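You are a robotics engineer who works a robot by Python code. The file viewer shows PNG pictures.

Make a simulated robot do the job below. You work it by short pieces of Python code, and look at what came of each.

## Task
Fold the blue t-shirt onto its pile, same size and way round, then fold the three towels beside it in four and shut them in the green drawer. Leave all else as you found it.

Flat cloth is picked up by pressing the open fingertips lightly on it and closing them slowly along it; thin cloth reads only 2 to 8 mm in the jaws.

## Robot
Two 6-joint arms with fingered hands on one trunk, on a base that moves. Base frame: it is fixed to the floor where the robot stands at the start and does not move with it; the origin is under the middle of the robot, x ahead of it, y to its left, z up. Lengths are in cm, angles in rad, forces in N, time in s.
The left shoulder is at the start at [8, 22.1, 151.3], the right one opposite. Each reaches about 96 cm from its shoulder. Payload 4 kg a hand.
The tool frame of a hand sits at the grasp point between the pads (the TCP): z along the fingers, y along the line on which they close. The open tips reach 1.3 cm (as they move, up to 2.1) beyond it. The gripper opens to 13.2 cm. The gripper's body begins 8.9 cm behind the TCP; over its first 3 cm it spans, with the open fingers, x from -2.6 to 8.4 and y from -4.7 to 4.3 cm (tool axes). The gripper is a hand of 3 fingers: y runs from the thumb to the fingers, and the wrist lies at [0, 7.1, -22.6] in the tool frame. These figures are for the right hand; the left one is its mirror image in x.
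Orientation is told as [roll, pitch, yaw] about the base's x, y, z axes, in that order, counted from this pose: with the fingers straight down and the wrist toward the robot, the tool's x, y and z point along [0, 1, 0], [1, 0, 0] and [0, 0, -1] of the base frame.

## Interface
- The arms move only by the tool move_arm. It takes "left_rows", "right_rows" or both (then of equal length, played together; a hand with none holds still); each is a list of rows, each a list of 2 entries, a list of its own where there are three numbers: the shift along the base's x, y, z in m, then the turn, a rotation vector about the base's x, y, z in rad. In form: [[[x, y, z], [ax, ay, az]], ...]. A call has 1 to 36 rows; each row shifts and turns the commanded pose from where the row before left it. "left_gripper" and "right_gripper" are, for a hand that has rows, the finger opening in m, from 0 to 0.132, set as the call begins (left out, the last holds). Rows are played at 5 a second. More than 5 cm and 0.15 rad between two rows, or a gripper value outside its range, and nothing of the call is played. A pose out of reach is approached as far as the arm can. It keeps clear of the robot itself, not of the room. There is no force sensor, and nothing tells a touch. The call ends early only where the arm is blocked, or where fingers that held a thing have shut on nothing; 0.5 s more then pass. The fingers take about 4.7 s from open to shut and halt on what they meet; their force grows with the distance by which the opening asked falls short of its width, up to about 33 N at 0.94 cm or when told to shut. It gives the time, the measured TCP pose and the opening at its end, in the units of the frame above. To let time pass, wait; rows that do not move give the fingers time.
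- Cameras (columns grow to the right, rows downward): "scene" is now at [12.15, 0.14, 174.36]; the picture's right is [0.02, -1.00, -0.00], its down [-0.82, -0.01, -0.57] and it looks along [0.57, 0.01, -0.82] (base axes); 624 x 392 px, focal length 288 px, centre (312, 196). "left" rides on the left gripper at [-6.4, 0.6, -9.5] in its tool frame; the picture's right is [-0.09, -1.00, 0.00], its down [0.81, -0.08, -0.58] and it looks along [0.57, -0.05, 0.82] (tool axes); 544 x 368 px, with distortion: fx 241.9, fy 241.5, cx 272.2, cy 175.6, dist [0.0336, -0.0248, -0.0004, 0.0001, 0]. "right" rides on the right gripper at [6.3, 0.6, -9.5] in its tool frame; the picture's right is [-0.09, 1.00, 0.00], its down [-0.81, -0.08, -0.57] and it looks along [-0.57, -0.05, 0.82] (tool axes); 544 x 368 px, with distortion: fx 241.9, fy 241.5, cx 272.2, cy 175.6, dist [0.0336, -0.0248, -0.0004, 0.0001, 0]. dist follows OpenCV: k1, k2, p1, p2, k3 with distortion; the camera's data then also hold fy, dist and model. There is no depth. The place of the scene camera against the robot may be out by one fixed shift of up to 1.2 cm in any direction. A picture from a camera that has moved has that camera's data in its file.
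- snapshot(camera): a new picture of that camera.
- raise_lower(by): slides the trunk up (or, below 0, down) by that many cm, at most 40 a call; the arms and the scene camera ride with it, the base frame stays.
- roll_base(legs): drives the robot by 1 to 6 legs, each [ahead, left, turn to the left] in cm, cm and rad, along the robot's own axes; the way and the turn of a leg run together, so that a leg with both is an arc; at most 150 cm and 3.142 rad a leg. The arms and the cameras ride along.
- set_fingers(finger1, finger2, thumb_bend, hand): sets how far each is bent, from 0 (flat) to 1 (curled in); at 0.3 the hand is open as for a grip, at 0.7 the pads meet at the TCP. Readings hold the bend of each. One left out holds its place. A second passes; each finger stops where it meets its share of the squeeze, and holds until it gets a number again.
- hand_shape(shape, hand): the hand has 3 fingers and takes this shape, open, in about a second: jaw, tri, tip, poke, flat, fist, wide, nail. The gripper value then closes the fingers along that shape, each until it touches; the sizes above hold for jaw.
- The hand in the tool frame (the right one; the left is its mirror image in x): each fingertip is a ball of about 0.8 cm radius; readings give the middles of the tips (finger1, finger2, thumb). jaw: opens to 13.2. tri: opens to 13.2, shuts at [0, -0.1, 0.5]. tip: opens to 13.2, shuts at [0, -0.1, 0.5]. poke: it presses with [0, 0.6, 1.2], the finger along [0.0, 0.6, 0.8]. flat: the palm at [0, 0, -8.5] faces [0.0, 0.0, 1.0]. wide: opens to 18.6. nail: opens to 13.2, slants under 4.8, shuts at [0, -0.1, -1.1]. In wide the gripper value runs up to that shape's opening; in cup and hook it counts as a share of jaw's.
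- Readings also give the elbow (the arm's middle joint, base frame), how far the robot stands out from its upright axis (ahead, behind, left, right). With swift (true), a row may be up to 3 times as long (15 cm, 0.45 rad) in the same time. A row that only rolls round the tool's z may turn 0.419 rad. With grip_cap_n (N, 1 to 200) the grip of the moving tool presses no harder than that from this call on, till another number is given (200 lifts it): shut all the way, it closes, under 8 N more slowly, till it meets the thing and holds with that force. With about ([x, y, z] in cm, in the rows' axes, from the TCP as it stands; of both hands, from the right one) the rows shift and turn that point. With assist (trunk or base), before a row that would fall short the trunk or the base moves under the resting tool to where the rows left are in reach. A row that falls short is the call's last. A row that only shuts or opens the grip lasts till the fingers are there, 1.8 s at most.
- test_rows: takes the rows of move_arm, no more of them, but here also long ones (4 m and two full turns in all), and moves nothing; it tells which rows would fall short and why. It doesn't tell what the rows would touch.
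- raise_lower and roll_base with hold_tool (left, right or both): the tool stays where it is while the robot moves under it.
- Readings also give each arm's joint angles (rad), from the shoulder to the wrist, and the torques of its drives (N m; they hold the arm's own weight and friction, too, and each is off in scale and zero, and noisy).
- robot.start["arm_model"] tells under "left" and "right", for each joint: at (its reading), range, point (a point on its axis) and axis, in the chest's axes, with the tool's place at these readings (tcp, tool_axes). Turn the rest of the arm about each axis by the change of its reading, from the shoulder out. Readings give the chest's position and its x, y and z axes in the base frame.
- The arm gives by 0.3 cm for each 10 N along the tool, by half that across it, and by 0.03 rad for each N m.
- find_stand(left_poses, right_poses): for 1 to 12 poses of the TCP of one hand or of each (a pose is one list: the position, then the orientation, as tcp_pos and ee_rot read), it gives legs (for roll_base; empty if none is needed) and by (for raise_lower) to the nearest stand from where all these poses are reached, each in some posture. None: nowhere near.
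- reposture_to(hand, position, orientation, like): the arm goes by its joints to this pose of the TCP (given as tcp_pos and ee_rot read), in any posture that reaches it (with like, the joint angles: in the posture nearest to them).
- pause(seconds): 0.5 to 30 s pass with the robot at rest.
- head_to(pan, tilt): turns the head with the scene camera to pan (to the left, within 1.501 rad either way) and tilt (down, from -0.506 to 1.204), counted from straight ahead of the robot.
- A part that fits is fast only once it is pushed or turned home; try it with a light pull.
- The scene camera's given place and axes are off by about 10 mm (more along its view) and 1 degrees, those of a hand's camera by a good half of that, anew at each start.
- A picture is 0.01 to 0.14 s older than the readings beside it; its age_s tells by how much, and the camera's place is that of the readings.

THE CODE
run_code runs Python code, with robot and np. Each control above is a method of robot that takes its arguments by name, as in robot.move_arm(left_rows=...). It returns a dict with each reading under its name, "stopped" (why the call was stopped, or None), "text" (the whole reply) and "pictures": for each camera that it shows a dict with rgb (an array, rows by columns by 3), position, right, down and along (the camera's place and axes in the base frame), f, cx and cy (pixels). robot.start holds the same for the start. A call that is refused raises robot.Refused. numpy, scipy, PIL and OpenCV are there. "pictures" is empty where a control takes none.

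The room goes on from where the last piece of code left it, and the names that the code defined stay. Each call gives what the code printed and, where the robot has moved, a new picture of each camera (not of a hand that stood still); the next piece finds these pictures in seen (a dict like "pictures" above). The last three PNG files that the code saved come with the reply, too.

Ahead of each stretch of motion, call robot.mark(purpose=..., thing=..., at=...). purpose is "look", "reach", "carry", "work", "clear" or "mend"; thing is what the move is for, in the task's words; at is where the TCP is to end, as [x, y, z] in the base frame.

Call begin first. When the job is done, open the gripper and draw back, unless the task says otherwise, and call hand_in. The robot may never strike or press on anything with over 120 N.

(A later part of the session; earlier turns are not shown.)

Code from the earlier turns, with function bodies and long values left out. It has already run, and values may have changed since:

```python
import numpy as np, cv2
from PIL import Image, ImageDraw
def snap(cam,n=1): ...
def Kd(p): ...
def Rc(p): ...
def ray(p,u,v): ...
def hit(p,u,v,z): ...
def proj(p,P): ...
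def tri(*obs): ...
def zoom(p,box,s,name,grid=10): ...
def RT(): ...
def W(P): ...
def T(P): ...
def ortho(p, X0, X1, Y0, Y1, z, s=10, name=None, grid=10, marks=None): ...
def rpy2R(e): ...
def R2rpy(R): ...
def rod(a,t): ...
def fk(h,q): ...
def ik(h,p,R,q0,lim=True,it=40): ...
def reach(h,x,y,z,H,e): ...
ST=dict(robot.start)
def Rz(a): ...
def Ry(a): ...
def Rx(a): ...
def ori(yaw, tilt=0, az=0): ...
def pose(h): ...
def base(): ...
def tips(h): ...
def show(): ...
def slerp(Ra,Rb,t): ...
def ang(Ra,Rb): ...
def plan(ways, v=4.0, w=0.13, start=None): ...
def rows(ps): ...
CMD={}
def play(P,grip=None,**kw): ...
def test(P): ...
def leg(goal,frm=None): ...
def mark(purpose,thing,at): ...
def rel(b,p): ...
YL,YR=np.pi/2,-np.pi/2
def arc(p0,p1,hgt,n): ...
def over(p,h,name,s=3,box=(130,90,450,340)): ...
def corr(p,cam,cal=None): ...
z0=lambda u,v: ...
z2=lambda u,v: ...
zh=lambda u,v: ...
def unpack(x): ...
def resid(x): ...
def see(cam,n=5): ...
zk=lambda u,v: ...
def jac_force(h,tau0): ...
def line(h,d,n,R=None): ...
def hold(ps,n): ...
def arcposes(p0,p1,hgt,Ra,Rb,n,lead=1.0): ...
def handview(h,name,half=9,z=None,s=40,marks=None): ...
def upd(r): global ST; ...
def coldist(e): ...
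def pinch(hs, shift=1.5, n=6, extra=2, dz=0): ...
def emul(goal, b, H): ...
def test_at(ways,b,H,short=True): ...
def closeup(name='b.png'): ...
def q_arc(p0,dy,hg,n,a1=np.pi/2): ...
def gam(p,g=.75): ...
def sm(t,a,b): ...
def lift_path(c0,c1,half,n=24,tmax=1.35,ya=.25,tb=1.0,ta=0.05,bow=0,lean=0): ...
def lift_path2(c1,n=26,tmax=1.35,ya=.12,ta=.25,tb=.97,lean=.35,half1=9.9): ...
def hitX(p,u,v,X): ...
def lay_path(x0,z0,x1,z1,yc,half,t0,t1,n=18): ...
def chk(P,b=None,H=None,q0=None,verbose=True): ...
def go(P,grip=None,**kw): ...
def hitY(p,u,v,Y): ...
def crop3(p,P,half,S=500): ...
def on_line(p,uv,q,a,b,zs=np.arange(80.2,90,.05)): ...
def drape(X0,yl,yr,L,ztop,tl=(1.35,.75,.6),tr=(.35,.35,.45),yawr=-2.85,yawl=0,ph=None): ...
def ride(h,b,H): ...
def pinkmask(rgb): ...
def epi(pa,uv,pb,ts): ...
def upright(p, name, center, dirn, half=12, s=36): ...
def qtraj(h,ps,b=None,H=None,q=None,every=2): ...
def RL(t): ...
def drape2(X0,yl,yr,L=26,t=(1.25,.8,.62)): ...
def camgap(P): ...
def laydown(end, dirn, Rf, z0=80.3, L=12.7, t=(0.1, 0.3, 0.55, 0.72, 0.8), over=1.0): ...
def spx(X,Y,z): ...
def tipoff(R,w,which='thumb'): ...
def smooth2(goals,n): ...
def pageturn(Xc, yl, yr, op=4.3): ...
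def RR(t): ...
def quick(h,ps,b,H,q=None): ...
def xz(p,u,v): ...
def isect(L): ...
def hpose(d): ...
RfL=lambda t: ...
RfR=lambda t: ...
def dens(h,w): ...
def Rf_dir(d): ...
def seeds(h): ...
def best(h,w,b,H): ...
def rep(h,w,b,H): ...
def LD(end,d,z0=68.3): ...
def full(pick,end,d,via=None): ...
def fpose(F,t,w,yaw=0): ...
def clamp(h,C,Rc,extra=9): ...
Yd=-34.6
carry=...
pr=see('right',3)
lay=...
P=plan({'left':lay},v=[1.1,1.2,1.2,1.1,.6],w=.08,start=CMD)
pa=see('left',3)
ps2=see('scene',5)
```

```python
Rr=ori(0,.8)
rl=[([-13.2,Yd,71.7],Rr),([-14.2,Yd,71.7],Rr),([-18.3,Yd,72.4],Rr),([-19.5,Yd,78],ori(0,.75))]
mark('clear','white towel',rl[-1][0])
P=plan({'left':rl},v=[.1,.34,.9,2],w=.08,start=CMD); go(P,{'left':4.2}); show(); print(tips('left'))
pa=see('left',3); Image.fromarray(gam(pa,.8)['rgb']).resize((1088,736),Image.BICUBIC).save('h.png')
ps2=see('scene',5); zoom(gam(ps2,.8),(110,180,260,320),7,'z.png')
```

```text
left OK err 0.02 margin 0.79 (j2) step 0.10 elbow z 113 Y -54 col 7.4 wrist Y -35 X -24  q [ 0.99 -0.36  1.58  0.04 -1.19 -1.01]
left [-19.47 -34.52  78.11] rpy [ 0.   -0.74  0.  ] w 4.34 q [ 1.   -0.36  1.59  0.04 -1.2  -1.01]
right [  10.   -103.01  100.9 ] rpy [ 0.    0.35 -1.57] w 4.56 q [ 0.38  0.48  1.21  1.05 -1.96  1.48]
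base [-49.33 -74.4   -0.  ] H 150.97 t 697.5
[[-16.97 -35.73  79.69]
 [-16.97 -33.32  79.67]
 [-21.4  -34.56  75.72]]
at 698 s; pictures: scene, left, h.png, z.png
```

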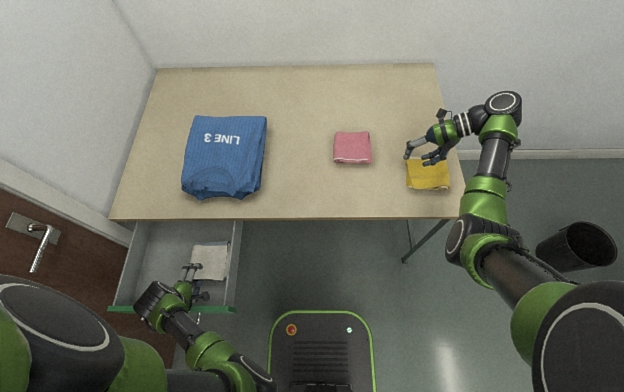

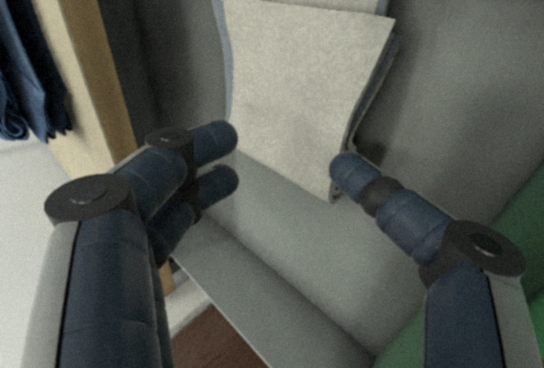

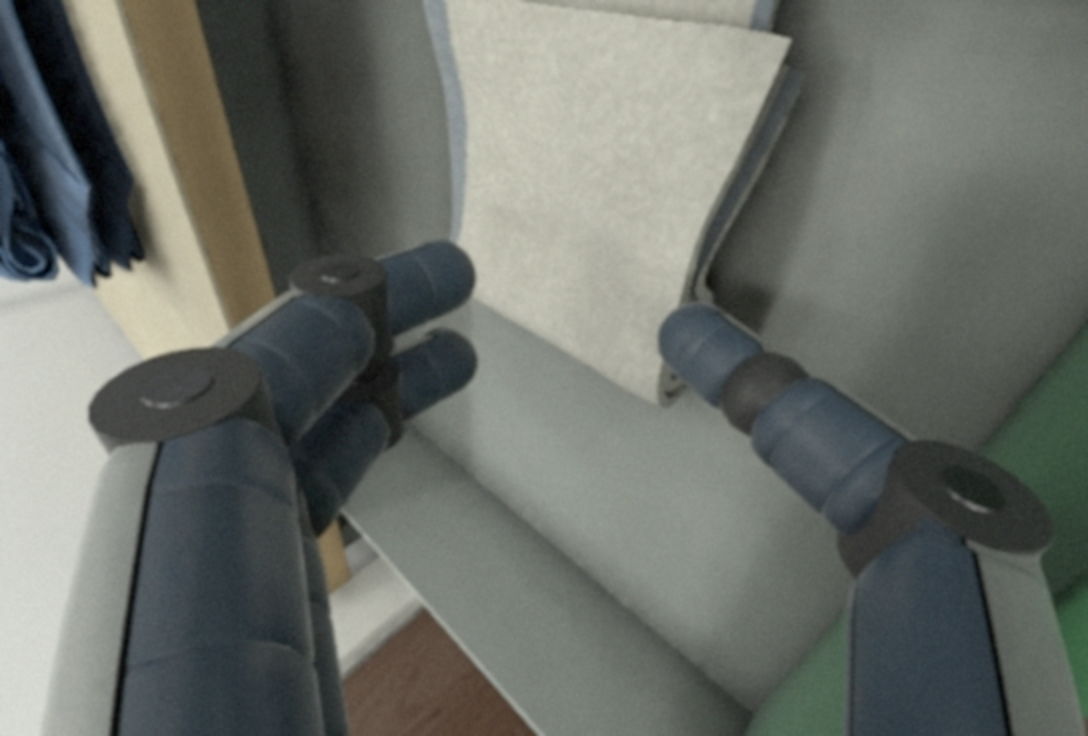

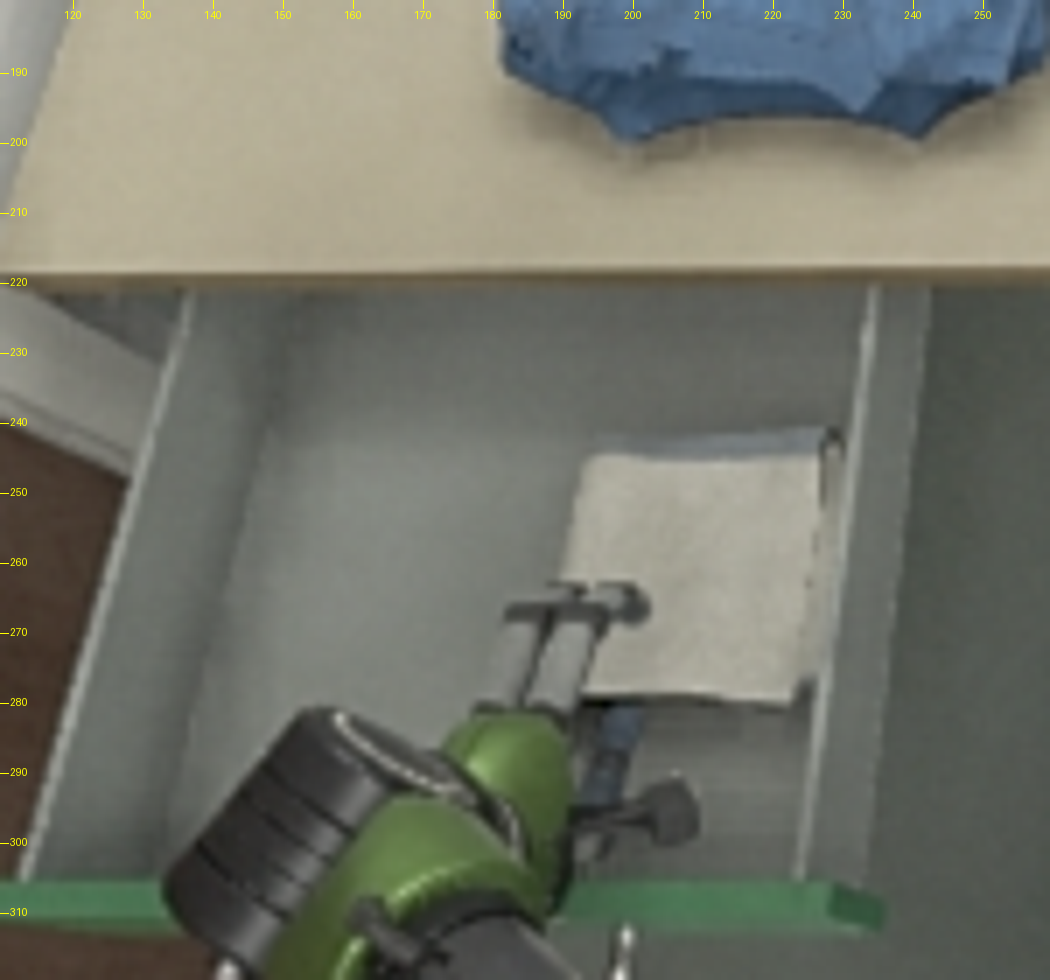

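```python
pa=see('left',7); zoom(gam(pa,.6),(290,0,430,215),5,'h.png')
def yz(p,u,v):
    o=T(p['position']); r=RT().T@ray(p,u,v); return o[[1,2]],r[[1,2]]/np.linalg.norm(r[[1,2]])
print('left floor edge',isect([yz(pa,250,250),yz(pa,340,325),yz(ps2,139.5,270),yz(ps2,147,240)]))
print('left wall top',isect([yz(pa,200,287),yz(pa,260,358),yz(ps2,121,275),yz(ps2,133,232)]))
print('panel',T(hit(ps2,227.5,305.5,77.3)))
print('pad',T(hit(ps2,194,243,71)),T(hit(ps2,229,241,71)),T(hit(ps2,222,280,70.3)),T(hit(ps2,195,279,70.5)))
ortho(gam(ps2,.8),-42,6,-52,-2,70,18,'o.png',grid=5)
```

```text
left floor edge (array([-9.35, 68.69]), [-0.09, 0.09, 0.05, -0.05])
left wall top (array([-9.19, 77.62]), [0.07, -0.07, 0.05, -0.05])
panel [-28.52 -45.64  77.3 ]
pad [ -6.38 -28.53  71.  ] [ -5.69 -41.39  71.  ] [-19.53 -40.51  70.3 ] [-19.2  -31.03  70.5 ]
at 698 s; pictures: h.png, o.png
```

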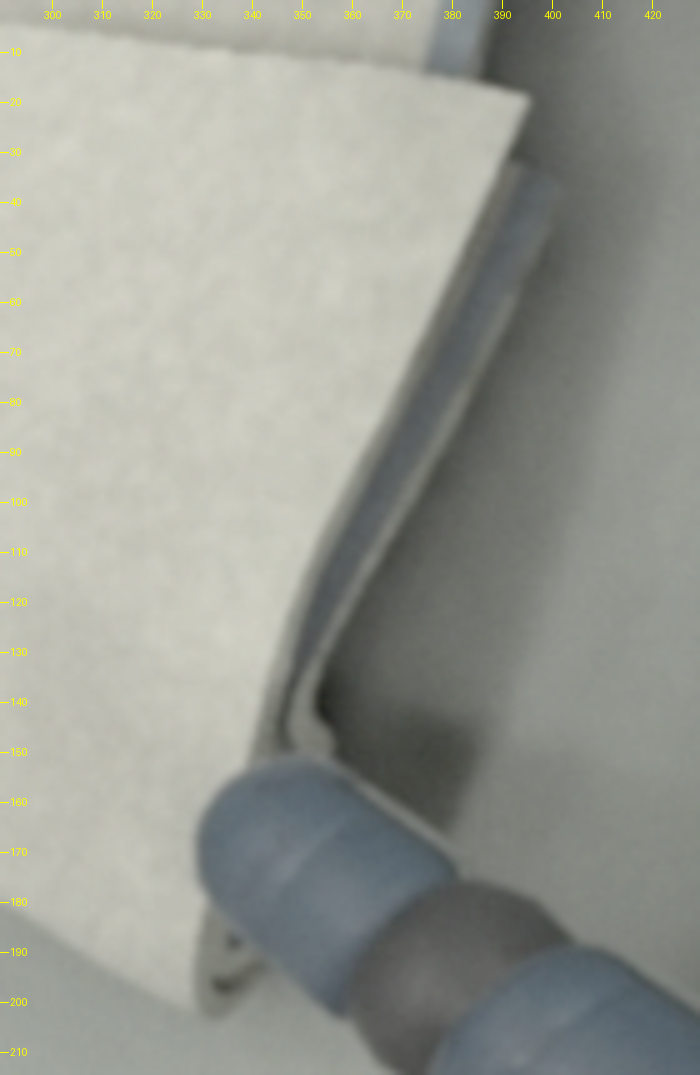

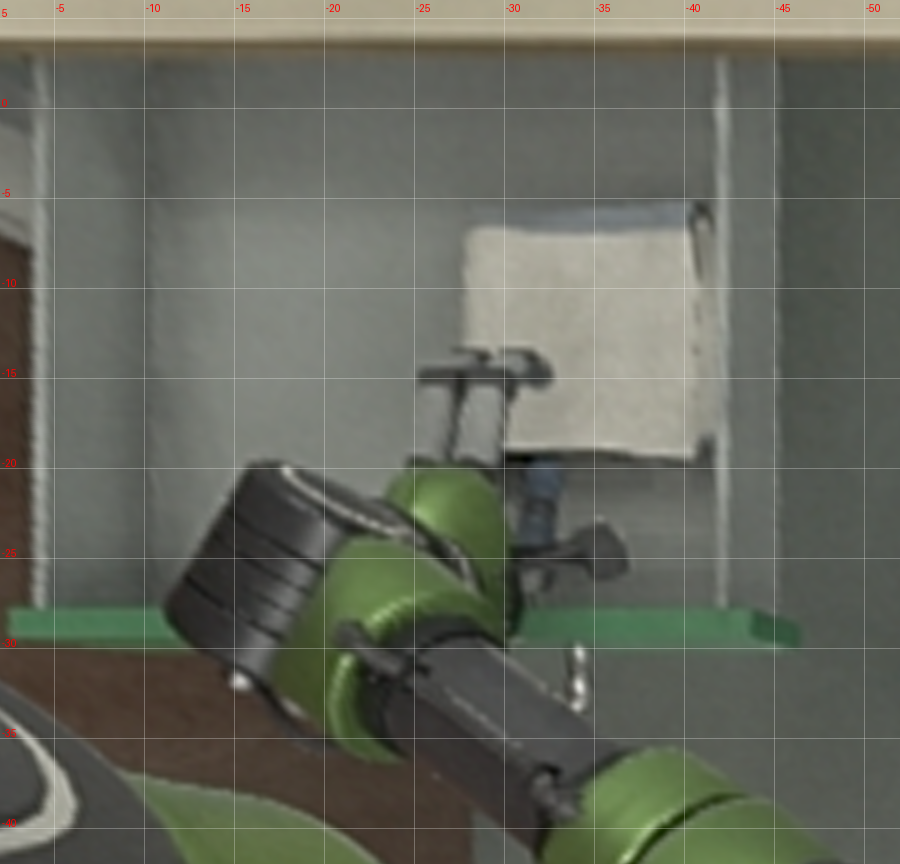

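```python
print('back wall',T(hit(pa,135,25,68.7)),T(hit(pa,150,105,68.7)))
ortho(gam(pa,.6),-32,20,-48,-4,68.7,16,'h.png',grid=5)
ortho(ps2,0,42,-126,-74,82,18,'o.png',grid=5)
for u,v in ():pass
```

```text
back wall [ 16.57 -36.98  68.7 ] [ 17.58 -25.14  68.7 ]
at 698 s; pictures: h.png, o.png
```

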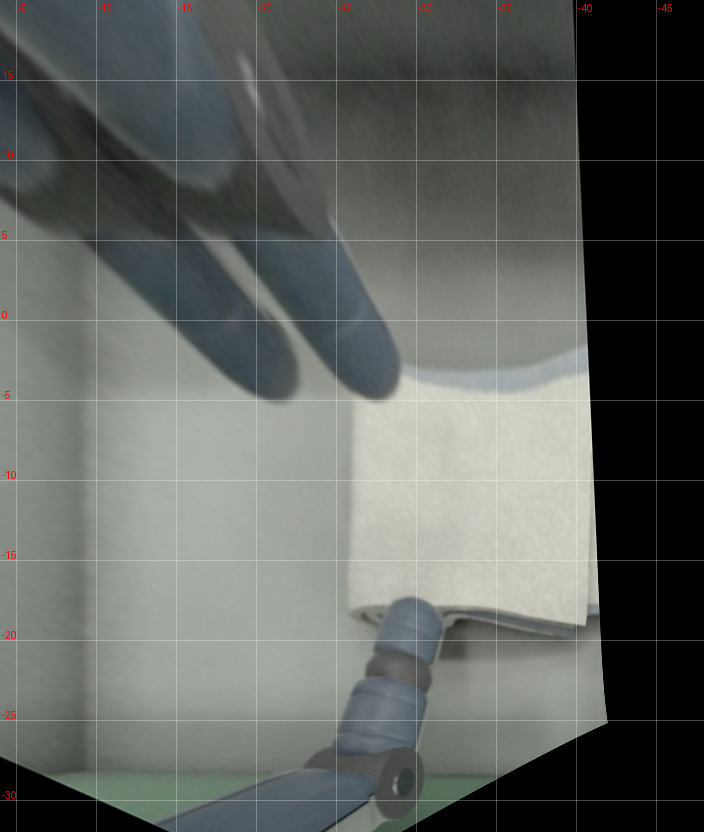

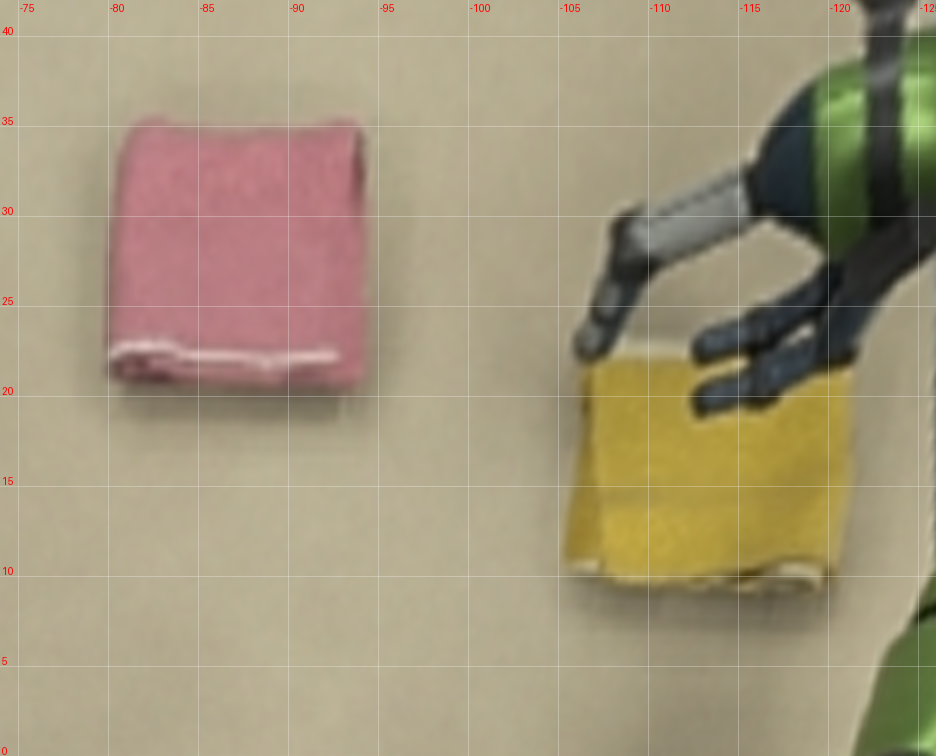

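```python
for Hn in (130,134,138):
  for yw in (-1.57,-1.9,-2.2):
    Ry_=ori(yw,.022,yw); dH=151-Hn
    w1=[([16.3,-114.5,86],Ry_),([16.3,-114.5,82.3],Ry_),([9,-103,82.3],Ry_),([2,-89.5,82.3],Ry_),([4,-89,88],Ry_),([28.5,-87.2,86.5],Ry_),([28.5,-87.2,82.3],Ry_),([2,-71,82.3],Ry_),([4,-75,90],Ry_)]
    r=quick('right',dens('right',w1),base(),Hn,np.array([.3,.5,1.,.8,-1.5,1.9])); print(Hn,yw,r[5],np.round(r[1:5],2),r[0])
```

```text
130 -1.57 False [71.98  0.    4.2  25.3 ] [-0.35  0.51  1.66  0.65 -1.83 -3.  ]
130 -1.9 False [66.01  0.    4.61 23.51] [-0.35  0.41  1.79  0.51 -1.71 -3.  ]
130 -2.2 True [ 0.01  0.29  0.31 22.01] [-0.37  0.3   1.9   0.35 -1.61  2.69]
134 -1.57 False [57.38  0.    4.38 24.36] [-0.35  0.48  1.58  0.64 -1.75 -3.  ]
134 -1.9 False [58.8   0.    4.66 22.52] [-0.35  0.38  1.72  0.51 -1.62 -3.  ]
134 -2.2 False [84.47  0.    4.09 21.  ] [-0.37  0.3   1.81  0.34 -1.52 -3.  ]
138 -1.57 False [ 5.39  0.17  0.56 23.81] [-0.32  0.3   1.66  0.64 -1.68  2.05]
138 -1.9 False [49.38  0.    4.61 21.92] [-0.35  0.35  1.64  0.51 -1.53 -3.  ]
138 -2.2 False [83.76  0.    4.14 20.39] [-0.37  0.27  1.74  0.35 -1.42 -3.  ]
at 698 s; pictures: none, as the robot has not moved
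```

```python
Hn=128; yw=-2.15; Ry_=ori(yw,.022,yw)
w1=[([16.3,-114.5,86],Ry_),([16.3,-114.5,82.3],Ry_),([9,-103,82.3],Ry_),([2.5,-89.5,82.3],Ry_),([4,-89,88],Ry_),([28.8,-87.2,86],Ry_),([28.8,-87.2,82.3],Ry_),([2.5,-71,82.3],Ry_),([4,-75,90],Ry_),([2,-112,90],Ry_)]
chk({'right':dens('right',w1)},H=Hn,q0={'right':np.array([.3,.5,1.,.8,-1.5,2.4])})
qtraj('right',dens('right',w1),H=Hn,q=np.array([.3,.5,1.,.8,-1.5,2.4]),every=4)
Lw=([-4,-46,88],ori(0,.95))
for H_ in (151,140,128): chk({'left':[(np.array(Lw[0],float),Lw[1])]},H=H_)
wl=[Lw,([-8,-66,88],ori(0,1.1)),([-10,-86,84],ori(0,1.15)),([-8,-89,81.4],ori(0,1.15)),([-1.6,-89,81.4],ori(0,1.15))]
r=chk({'left':dens('left',wl)},H=128)
wl=[([-1.6,-89,93.4],ori(0,1.15)),([-4,-80,95],ori(0,.95)),([-4,-60,94],ori(0,.8)),([-4.5,-42,93],ori(0,.78)),([-7,-18.5,90],ori(0,.7)),([-7,-18.5,84],ori(0,.65)),([-4,-18.5,80],ori(0,.65)),([-9,-18.5,72.3],ori(0,.78)),([-14,-18.5,73],ori(0,.78)),([-13,-20,84],ori(0,.78)),([-5,-42,86],ori(0,.8)),([-9,-70,82],ori(0,1.15)),([-1.6,-71,81.4],ori(0,1.15))]
r=chk({'left':dens('left',wl)},H=140,q0={'left':r['left'][0]})
S=lambda t,y=YL: ori(y,t,y)
wl=[([-1.6,-71,92.4],ori(0,1.15)),([-5,-60,94],ori(0,.7)),([-6,-42,93],S(.62,.3)),([-14,-24,92],S(.62,1.1)),([-20.6,-17,90],S(.62)),([-20.6,-17,83],S(.62)),([-20.6,-15,79.5],S(.62)),([-20.6,-22,72.5],S(.72)),([-20.6,-27,74],S(.72)),([-20.6,-27,84],S(.72))]
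r=chk({'left':dens('left',wl)},H=151,q0={'left':r['left'][0]})
```

```text
right NOT OK err 0.98 margin 0.00 (j5) step 0.30 elbow z 91 Y -91 col 23.3 wrist Y -76 X 25 [40] q [ 0.48  0.34  1.91  0.77 -2.01  2.1 ]
   0 [  16. -114.   86.] [ 0.41  0.65  1.28  0.68 -1.74  1.92] e 0.0 wrist z 109
   4 [  11. -106.   82.] [ 0.3   0.4   1.58  0.65 -1.72  2.04] e 0.0 wrist z 105
   8 [  4. -93.  82.] [ 0.04  0.17  1.9   0.57 -1.67  2.28] e 0.0 wrist z 105
   12 [  8. -89.  88.] [-0.05  0.32  1.87  0.54 -1.73  2.41] e 0.0 wrist z 110
   16 [ 22. -88.  87.] [-0.06  0.67  1.25  0.53 -1.49  2.28] e 0.0 wrist z 109
   20 [ 26. -85.  82.] [-0.09  0.79  0.92  0.54 -1.28  2.2 ] e 0.0 wrist z 105
   24 [ 12. -77.  82.] [-0.27  0.43  1.53  0.43 -1.43  2.48] e 0.0 wrist z 105
   28 [  3. -72.  85.] [-0.43  0.27  1.85  0.34 -1.53  2.67] e 0.0 wrist z 108
   32 [  4. -82.  90.] [-0.21  0.28  2.01  0.47 -1.75  2.57] e 0.0 wrist z 113
   36 [  3. -97.  90.] [ 0.15  0.25  2.05  0.65 -1.9   2.34] e 0.0 wrist z 113
   40 [   2. -112.   90.] [ 0.48  0.34  1.91  0.77 -2.01  2.1 ] e 1.0 wrist z 113
  left OK err 0.00 margin 0.75 (j3) step 0.00 elbow z 115 Y -55 col 8.2 wrist Y -46 X -18  q [ 0.27 -0.36  1.81  0.07 -1.21 -0.28]
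  left OK err 0.00 margin 0.42 (j3) step 0.00 elbow z 104 Y -55 col 7.8 wrist Y -46 X -18  q [ 0.27 -0.38  2.15  0.07 -1.53 -0.26]
  left OK err 0.00 margin 0.09 (j5) step 0.00 elbow z 91 Y -54 col 10.4 wrist Y -46 X -18  q [ 0.27 -0.27  2.44  0.07 -1.92 -0.23]
  left OK err 0.00 margin 0.07 (j3) step 0.18 elbow z 90 Y -46 col 9.7 wrist Y -46 X -18  q [-1.03  0.14  1.71 -0.38 -1.6   0.97]
  left OK err 0.01 margin 0.05 (j5) step 0.20 elbow z 102 Y -44 col 8.1 wrist Y -18 X -12  q [-0.7  -0.24  1.75 -0.31 -1.18  0.77]
  left OK err 0.02 margin 0.19 (j5) step 0.20 elbow z 113 Y -49 col 8.7 wrist Y -22 X -13  q [ 0.65 -0.3   1.73 -0.02 -1.42  0.92]
at 698 s; pictures: none, as the robot has not moved
```

```python
yw=-2.2; Ry_=ori(yw,.022,yw)
ways={'left':[([-13,-35.5,85],ori(0,.8)),Lw],'right':[([13,-109,104],slerp(CMD['right'][1],Ry_,.5)),([16.5,-114.5,106],Ry_)]}
P=plan(ways,v=3,w=.12,start=CMD)
mark('reach','yellow towel',[16.5,-114.5,82.3])
go(P,{'right':3.6})
upd(robot.raise_lower(by=-20,hold_tool='left'))
for h in CMD: CMD[h]=pose(h)
show(); print(tips('right'))
p=handview('right','h.png',half=11,z=82.5,s=35)
ps2=see('scene',5); zoom(gam(ps2,.8),(60,170,260,340),5,'z.png')
```

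```text
left OK err 0.00 margin 0.65 (j5) step 0.10 elbow z 114 Y -55 col 6.0 wrist Y -35 X -18  q [ 0.27 -0.36  1.81  0.07 -1.21 -0.28]
  right OK err 0.01 margin 0.05 (j5) step 0.06 elbow z 120 Y -104 col 36.7 wrist Y -117 X 12  q [ 0.41  0.62  1.23  0.66 -1.66  1.92]
left [ -3.97 -45.98  88.2 ] rpy [-0.   -0.95  0.  ] w 4.34 q [ 0.28 -0.32  2.38  0.07 -1.82 -0.25]
right [  16.5  -114.46   86.12] rpy [ 0.   -0.02 -2.2 ] w 3.6 q [ 0.41  0.61  1.26  0.66 -1.67  1.93]
base [-49.33 -74.4   -0.  ] H 131.05 t 703.5
[[  15.92 -117.26   85.69]
 [  13.97 -115.79   85.67]
 [  18.07 -112.28   85.71]]
at 703 s; pictures: scene, right, left, h.png, z.png
```

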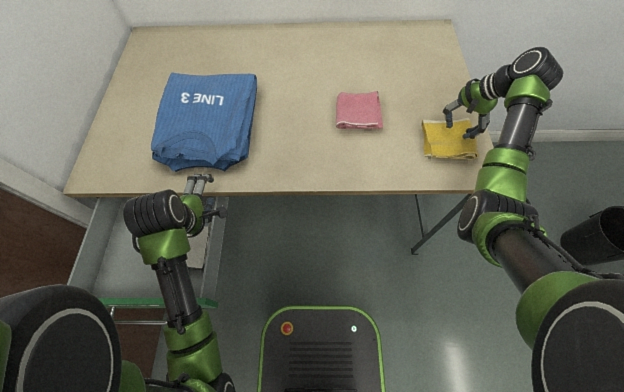

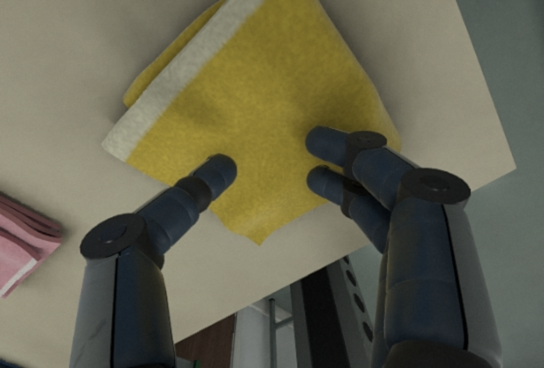

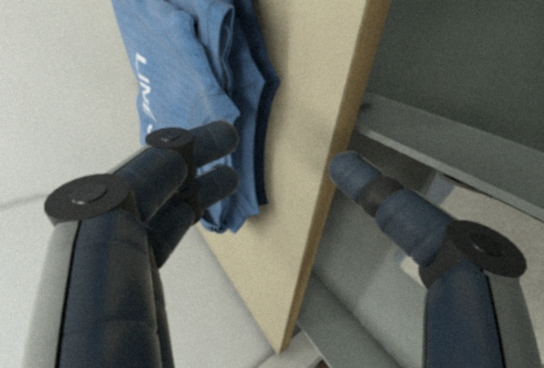

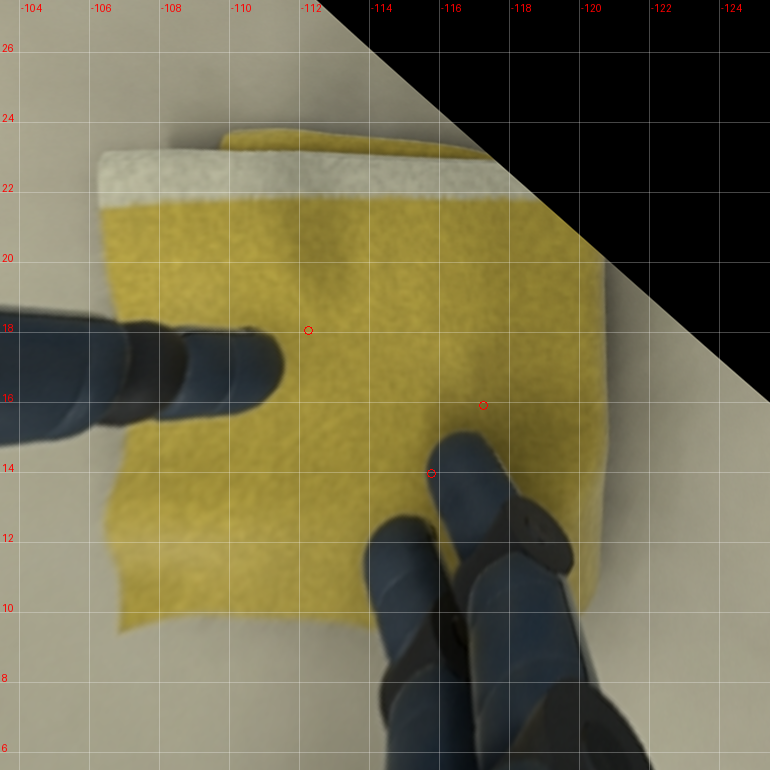

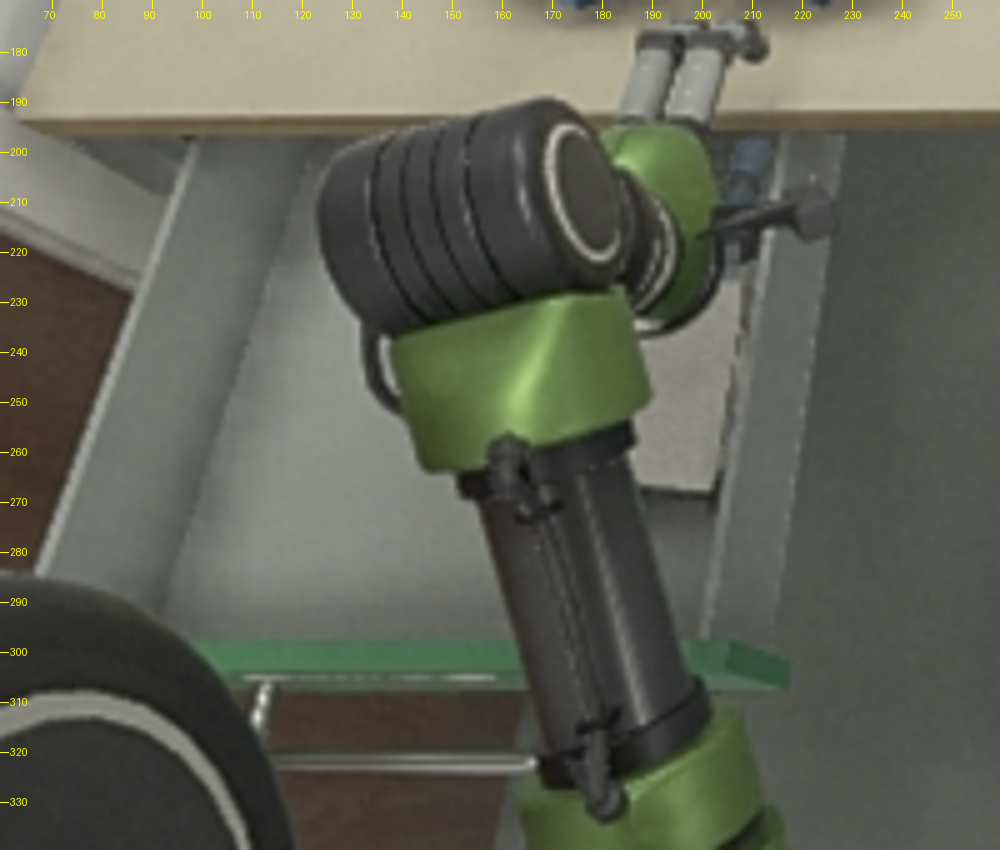

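```python
def presson(h,xy,R,z0,zmin,F=4.0):
    tau=np.array(ST[h+'_joint torques'])
    P=plan({h:[([xy[0],xy[1],z0+1],R),([xy[0],xy[1],z0],R)]},v=[1.2,.4],start=CMD); P[h]=hold(P[h],1); go(P); z=z0
    while True:
        f=jac_force(h,tau); lag=pose(h)[0]-CMD[h][0]; print(z,f,lag,tips(h)[:,2])
        if lag[2]>.12 or z<=zmin: return z,tau
        z-=.25; play({h:hold([CMD[h],(np.array([xy[0],xy[1],z]),R)],1)})
zy,tauR=presson('right',(16.9,-114.7),Ry_,82.45,81.9)
pr=see('right',3); Image.fromarray(pr['rgb']).resize((1088,736),Image.BICUBIC).save('h.png')
```

```text
right OK err 0.02 margin 0.35 (j5) step 0.03 elbow z 103 Y -106 col 40.5 wrist Y -120 X 13  q [ 0.41  0.62  1.12  0.66 -1.57  1.85]
82.45 [-1.48  0.83  4.97] [-0.03 -0.02  0.3 ] [82.32 82.3  82.34]
at 705 s; pictures: scene, right, h.png
```

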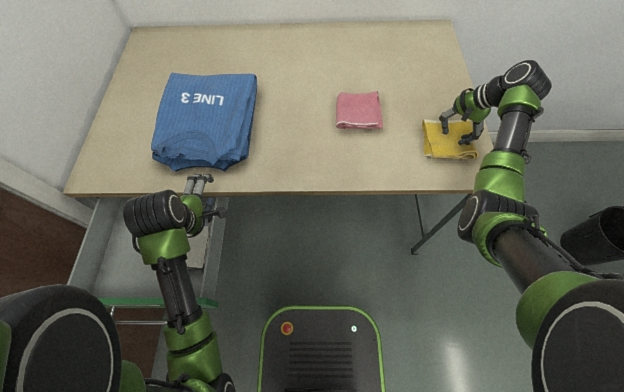

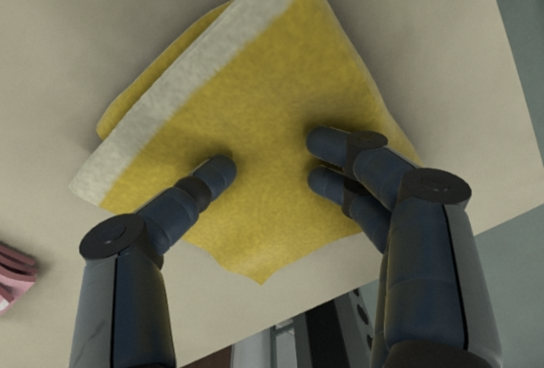

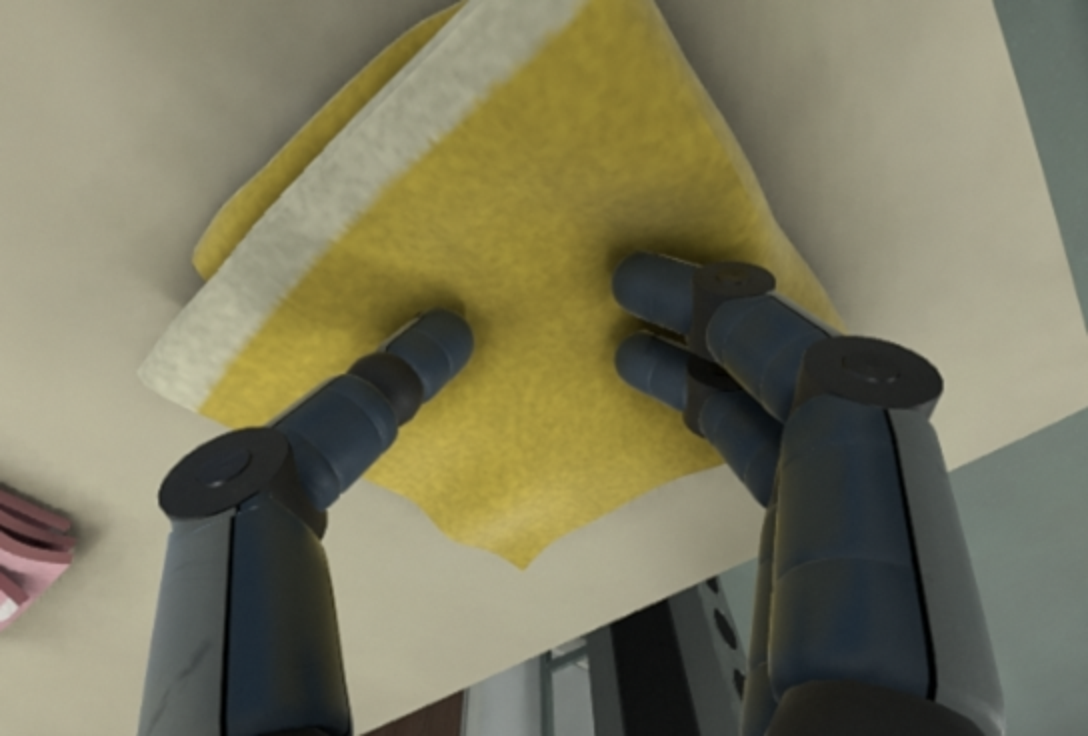

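```python
mark('carry','yellow towel',[2.6,-89,zy])
P=plan({'right':[([16.3,-113.5,zy],Ry_),([14,-108,zy],Ry_)]},v=[.7,1.4],start=CMD); go(P); print(pose('right')[0]-CMD['right'][0])
pr=see('right',3); Image.fromarray(pr['rgb']).resize((1088,736),Image.BICUBIC).save('h.png')
ps2=see('scene',5); zoom(ps2,(380,100,500,200),8,'z.png')
```

```text
right OK err 0.02 margin 0.41 (j5) step 0.04 elbow z 99 Y -103 col 35.7 wrist Y -113 X 13  q [ 0.31  0.47  1.38  0.64 -1.6   1.99]
[ 0.08 -0.09  0.32]
at 707 s; pictures: scene, right, h.png, z.png
```

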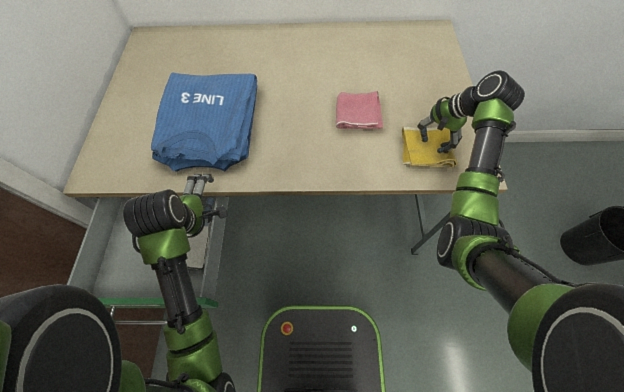

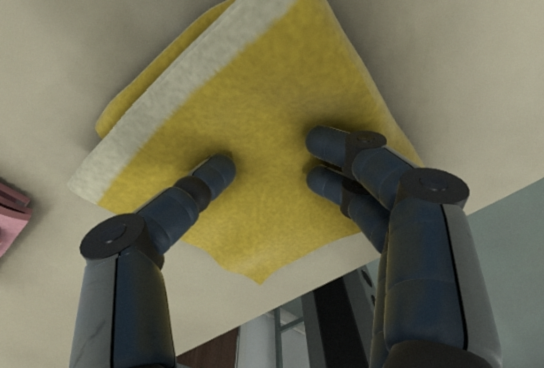

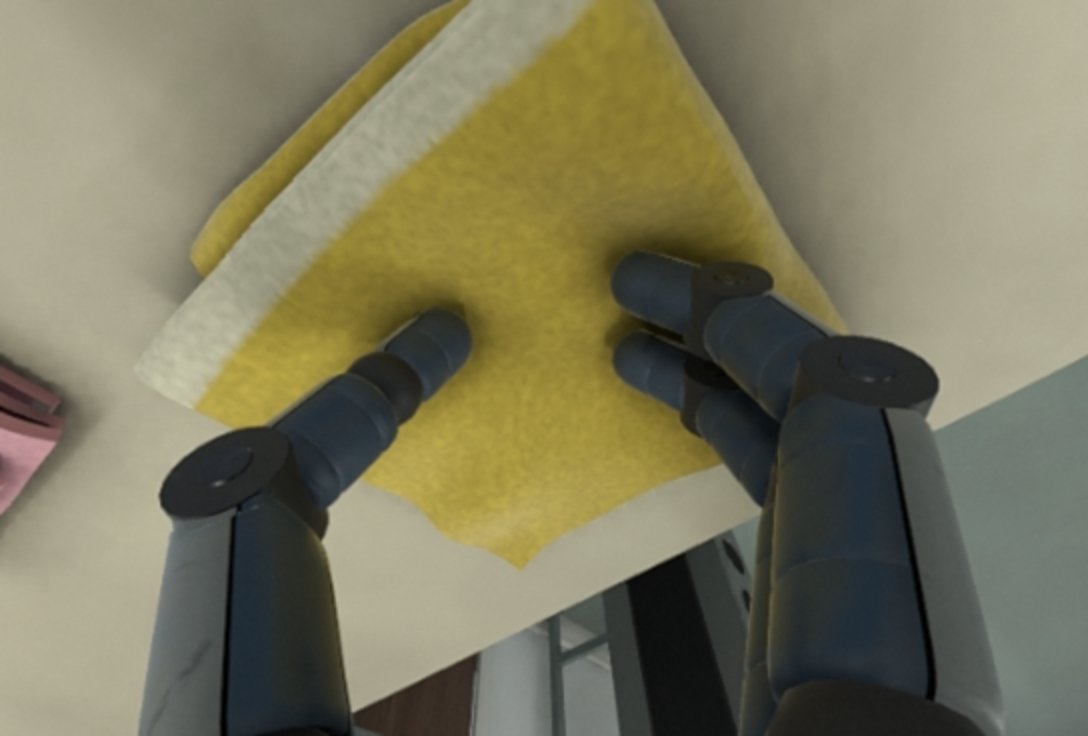

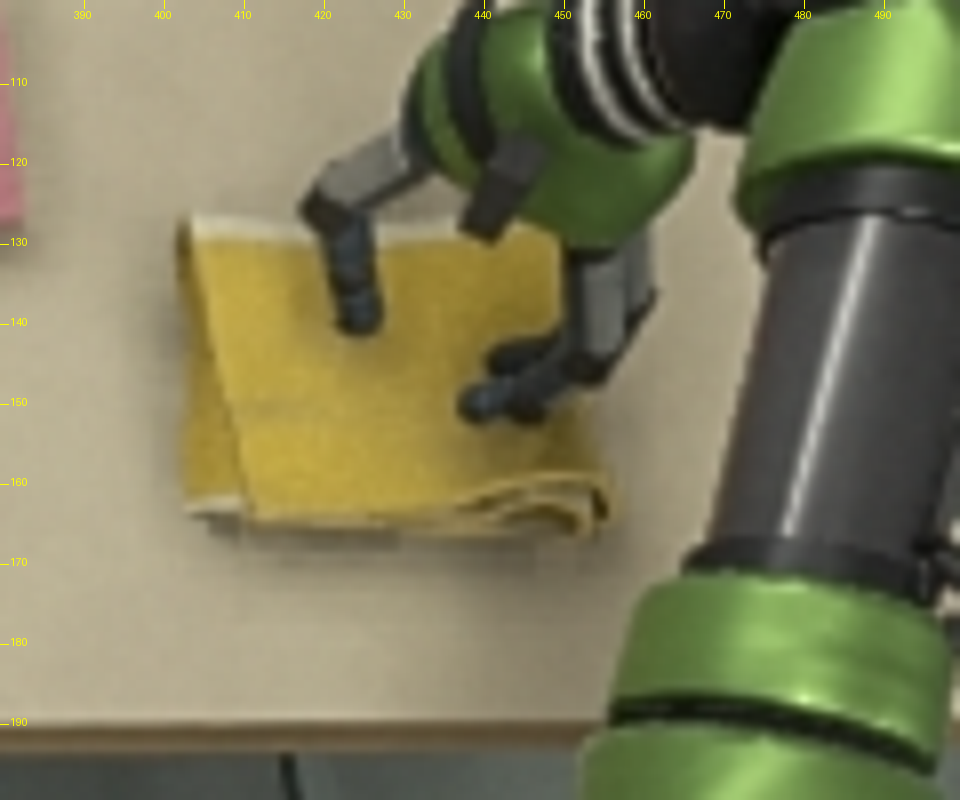

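```python
P=plan({'right':[([8.3,-93,zy],Ry_),([6,-90,zy],Ry_),([2.6,-89.5,zy],Ry_)]},v=[1.8,1.3,.9],start=CMD); P['right']=hold(P['right'],1); go(P); print(pose('right')[0]-CMD['right'][0],tips('right'))
mark('reach','pink towel',[29,-87.2,82.4])
P=plan({'right':[([2.6,-89.5,84],Ry_),([5,-89.3,87],Ry_),([24,-87.5,87],Ry_),([28.8,-87.2,85.6],Ry_)]},v=[.8,2,4,2.5],start=CMD); go(P); show()
p=handview('right','h.png',half=11,z=82.5,s=35)
ps2=see('scene',5); zoom(ps2,(300,130,450,240),7,'z.png')
```

```text
right OK err 0.01 margin 0.41 (j5) step 0.05 elbow z 94 Y -96 col 22.2 wrist Y -95 X 10  q [-0.04  0.1   1.9   0.51 -1.55  2.35]
[0.12 0.14 0.29] [[  2.14 -92.17  82.31]
 [  0.18 -90.7   82.28]
 [  4.29 -87.19  82.33]]
  right OK err 0.01 margin 0.36 (j5) step 0.21 elbow z 94 Y -95 col 22.2 wrist Y -93 X 25  q [-0.06  0.92  0.66  0.55 -1.17  2.15]
left [ -4.01 -45.87  88.13] rpy [-0.01 -0.95  0.  ] w 4.34 q [ 0.28 -0.32  2.38  0.07 -1.82 -0.25]
right [ 28.79 -87.08  85.57] rpy [-0.   -0.02 -2.2 ] w 3.65 q [-0.06  0.9   0.71  0.55 -1.19  2.16]
base [-49.33 -74.4   -0.  ] H 131.05 t 714.0
at 714 s; pictures: scene, right, h.png, z.png
```

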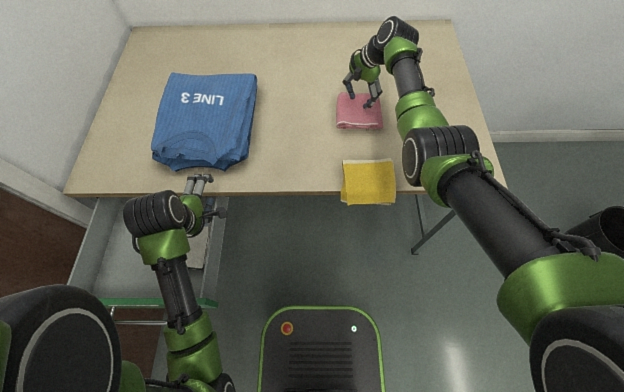

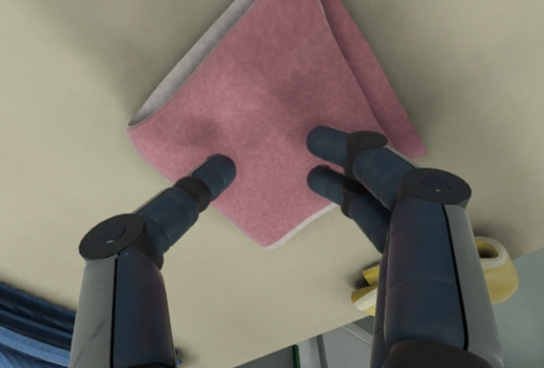

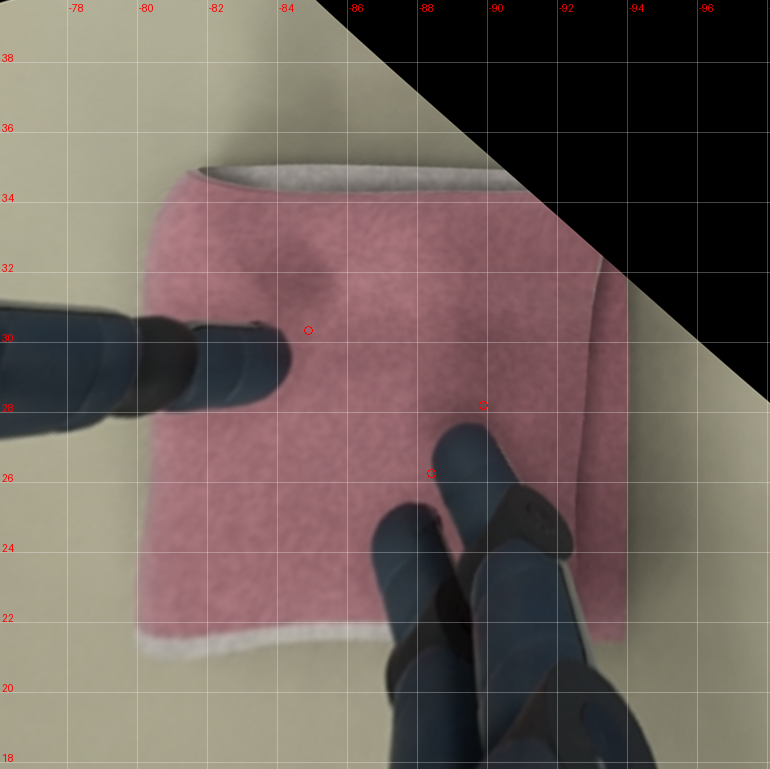

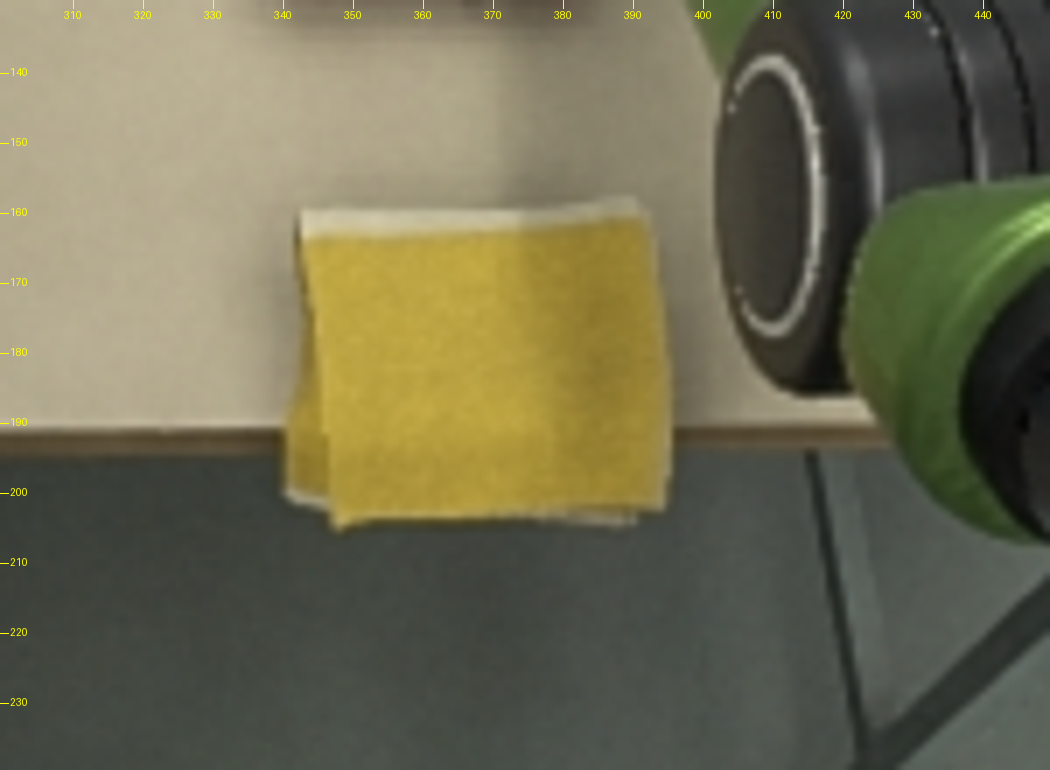

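```python
zp,tauR=presson('right',(29.0,-87.0),Ry_,82.45,81.9)
mark('carry','pink towel',[2.6,-70,zp])
P=plan({'right':[([28.5,-86,zp],Ry_),([20,-73,zp],Ry_),([16,-70.5,zp],Ry_),([6,-70,zp],Ry_),([2.6,-70,zp],Ry_)]},v=[.7,1.8,1.6,1.7,.9],start=CMD); P['right']=hold(P['right'],1); go(P); print(pose('right')[0]-CMD['right'][0],tips('right'))
ps2=see('scene',5); zoom(ps2,(260,130,410,240),7,'z.png')
pr=see('right',3); Image.fromarray(pr['rgb']).resize((1088,736),Image.BICUBIC).save('h.png')
```

```text
right OK err 0.02 margin 0.42 (j3) step 0.07 elbow z 112 Y -94 col 45.3 wrist Y -92 X 25  q [-0.06  0.98  0.45  0.59 -1.05  2.06]
82.45 [ 0.35 -0.43  5.33] [0.09 0.11 0.26] [82.25 82.24 82.31]
  right OK err 0.01 margin 0.29 (j6) step 0.11 elbow z 96 Y -88 col 23.7 wrist Y -75 X 25  q [-0.49  0.23  1.73  0.29 -1.35  2.71]
[0.21 0.22 0.26] [[  2.23 -72.59  82.25]
 [  0.27 -71.11  82.24]
 [  4.38 -67.6   82.32]]
at 721 s; pictures: scene, right, z.png, h.png
```

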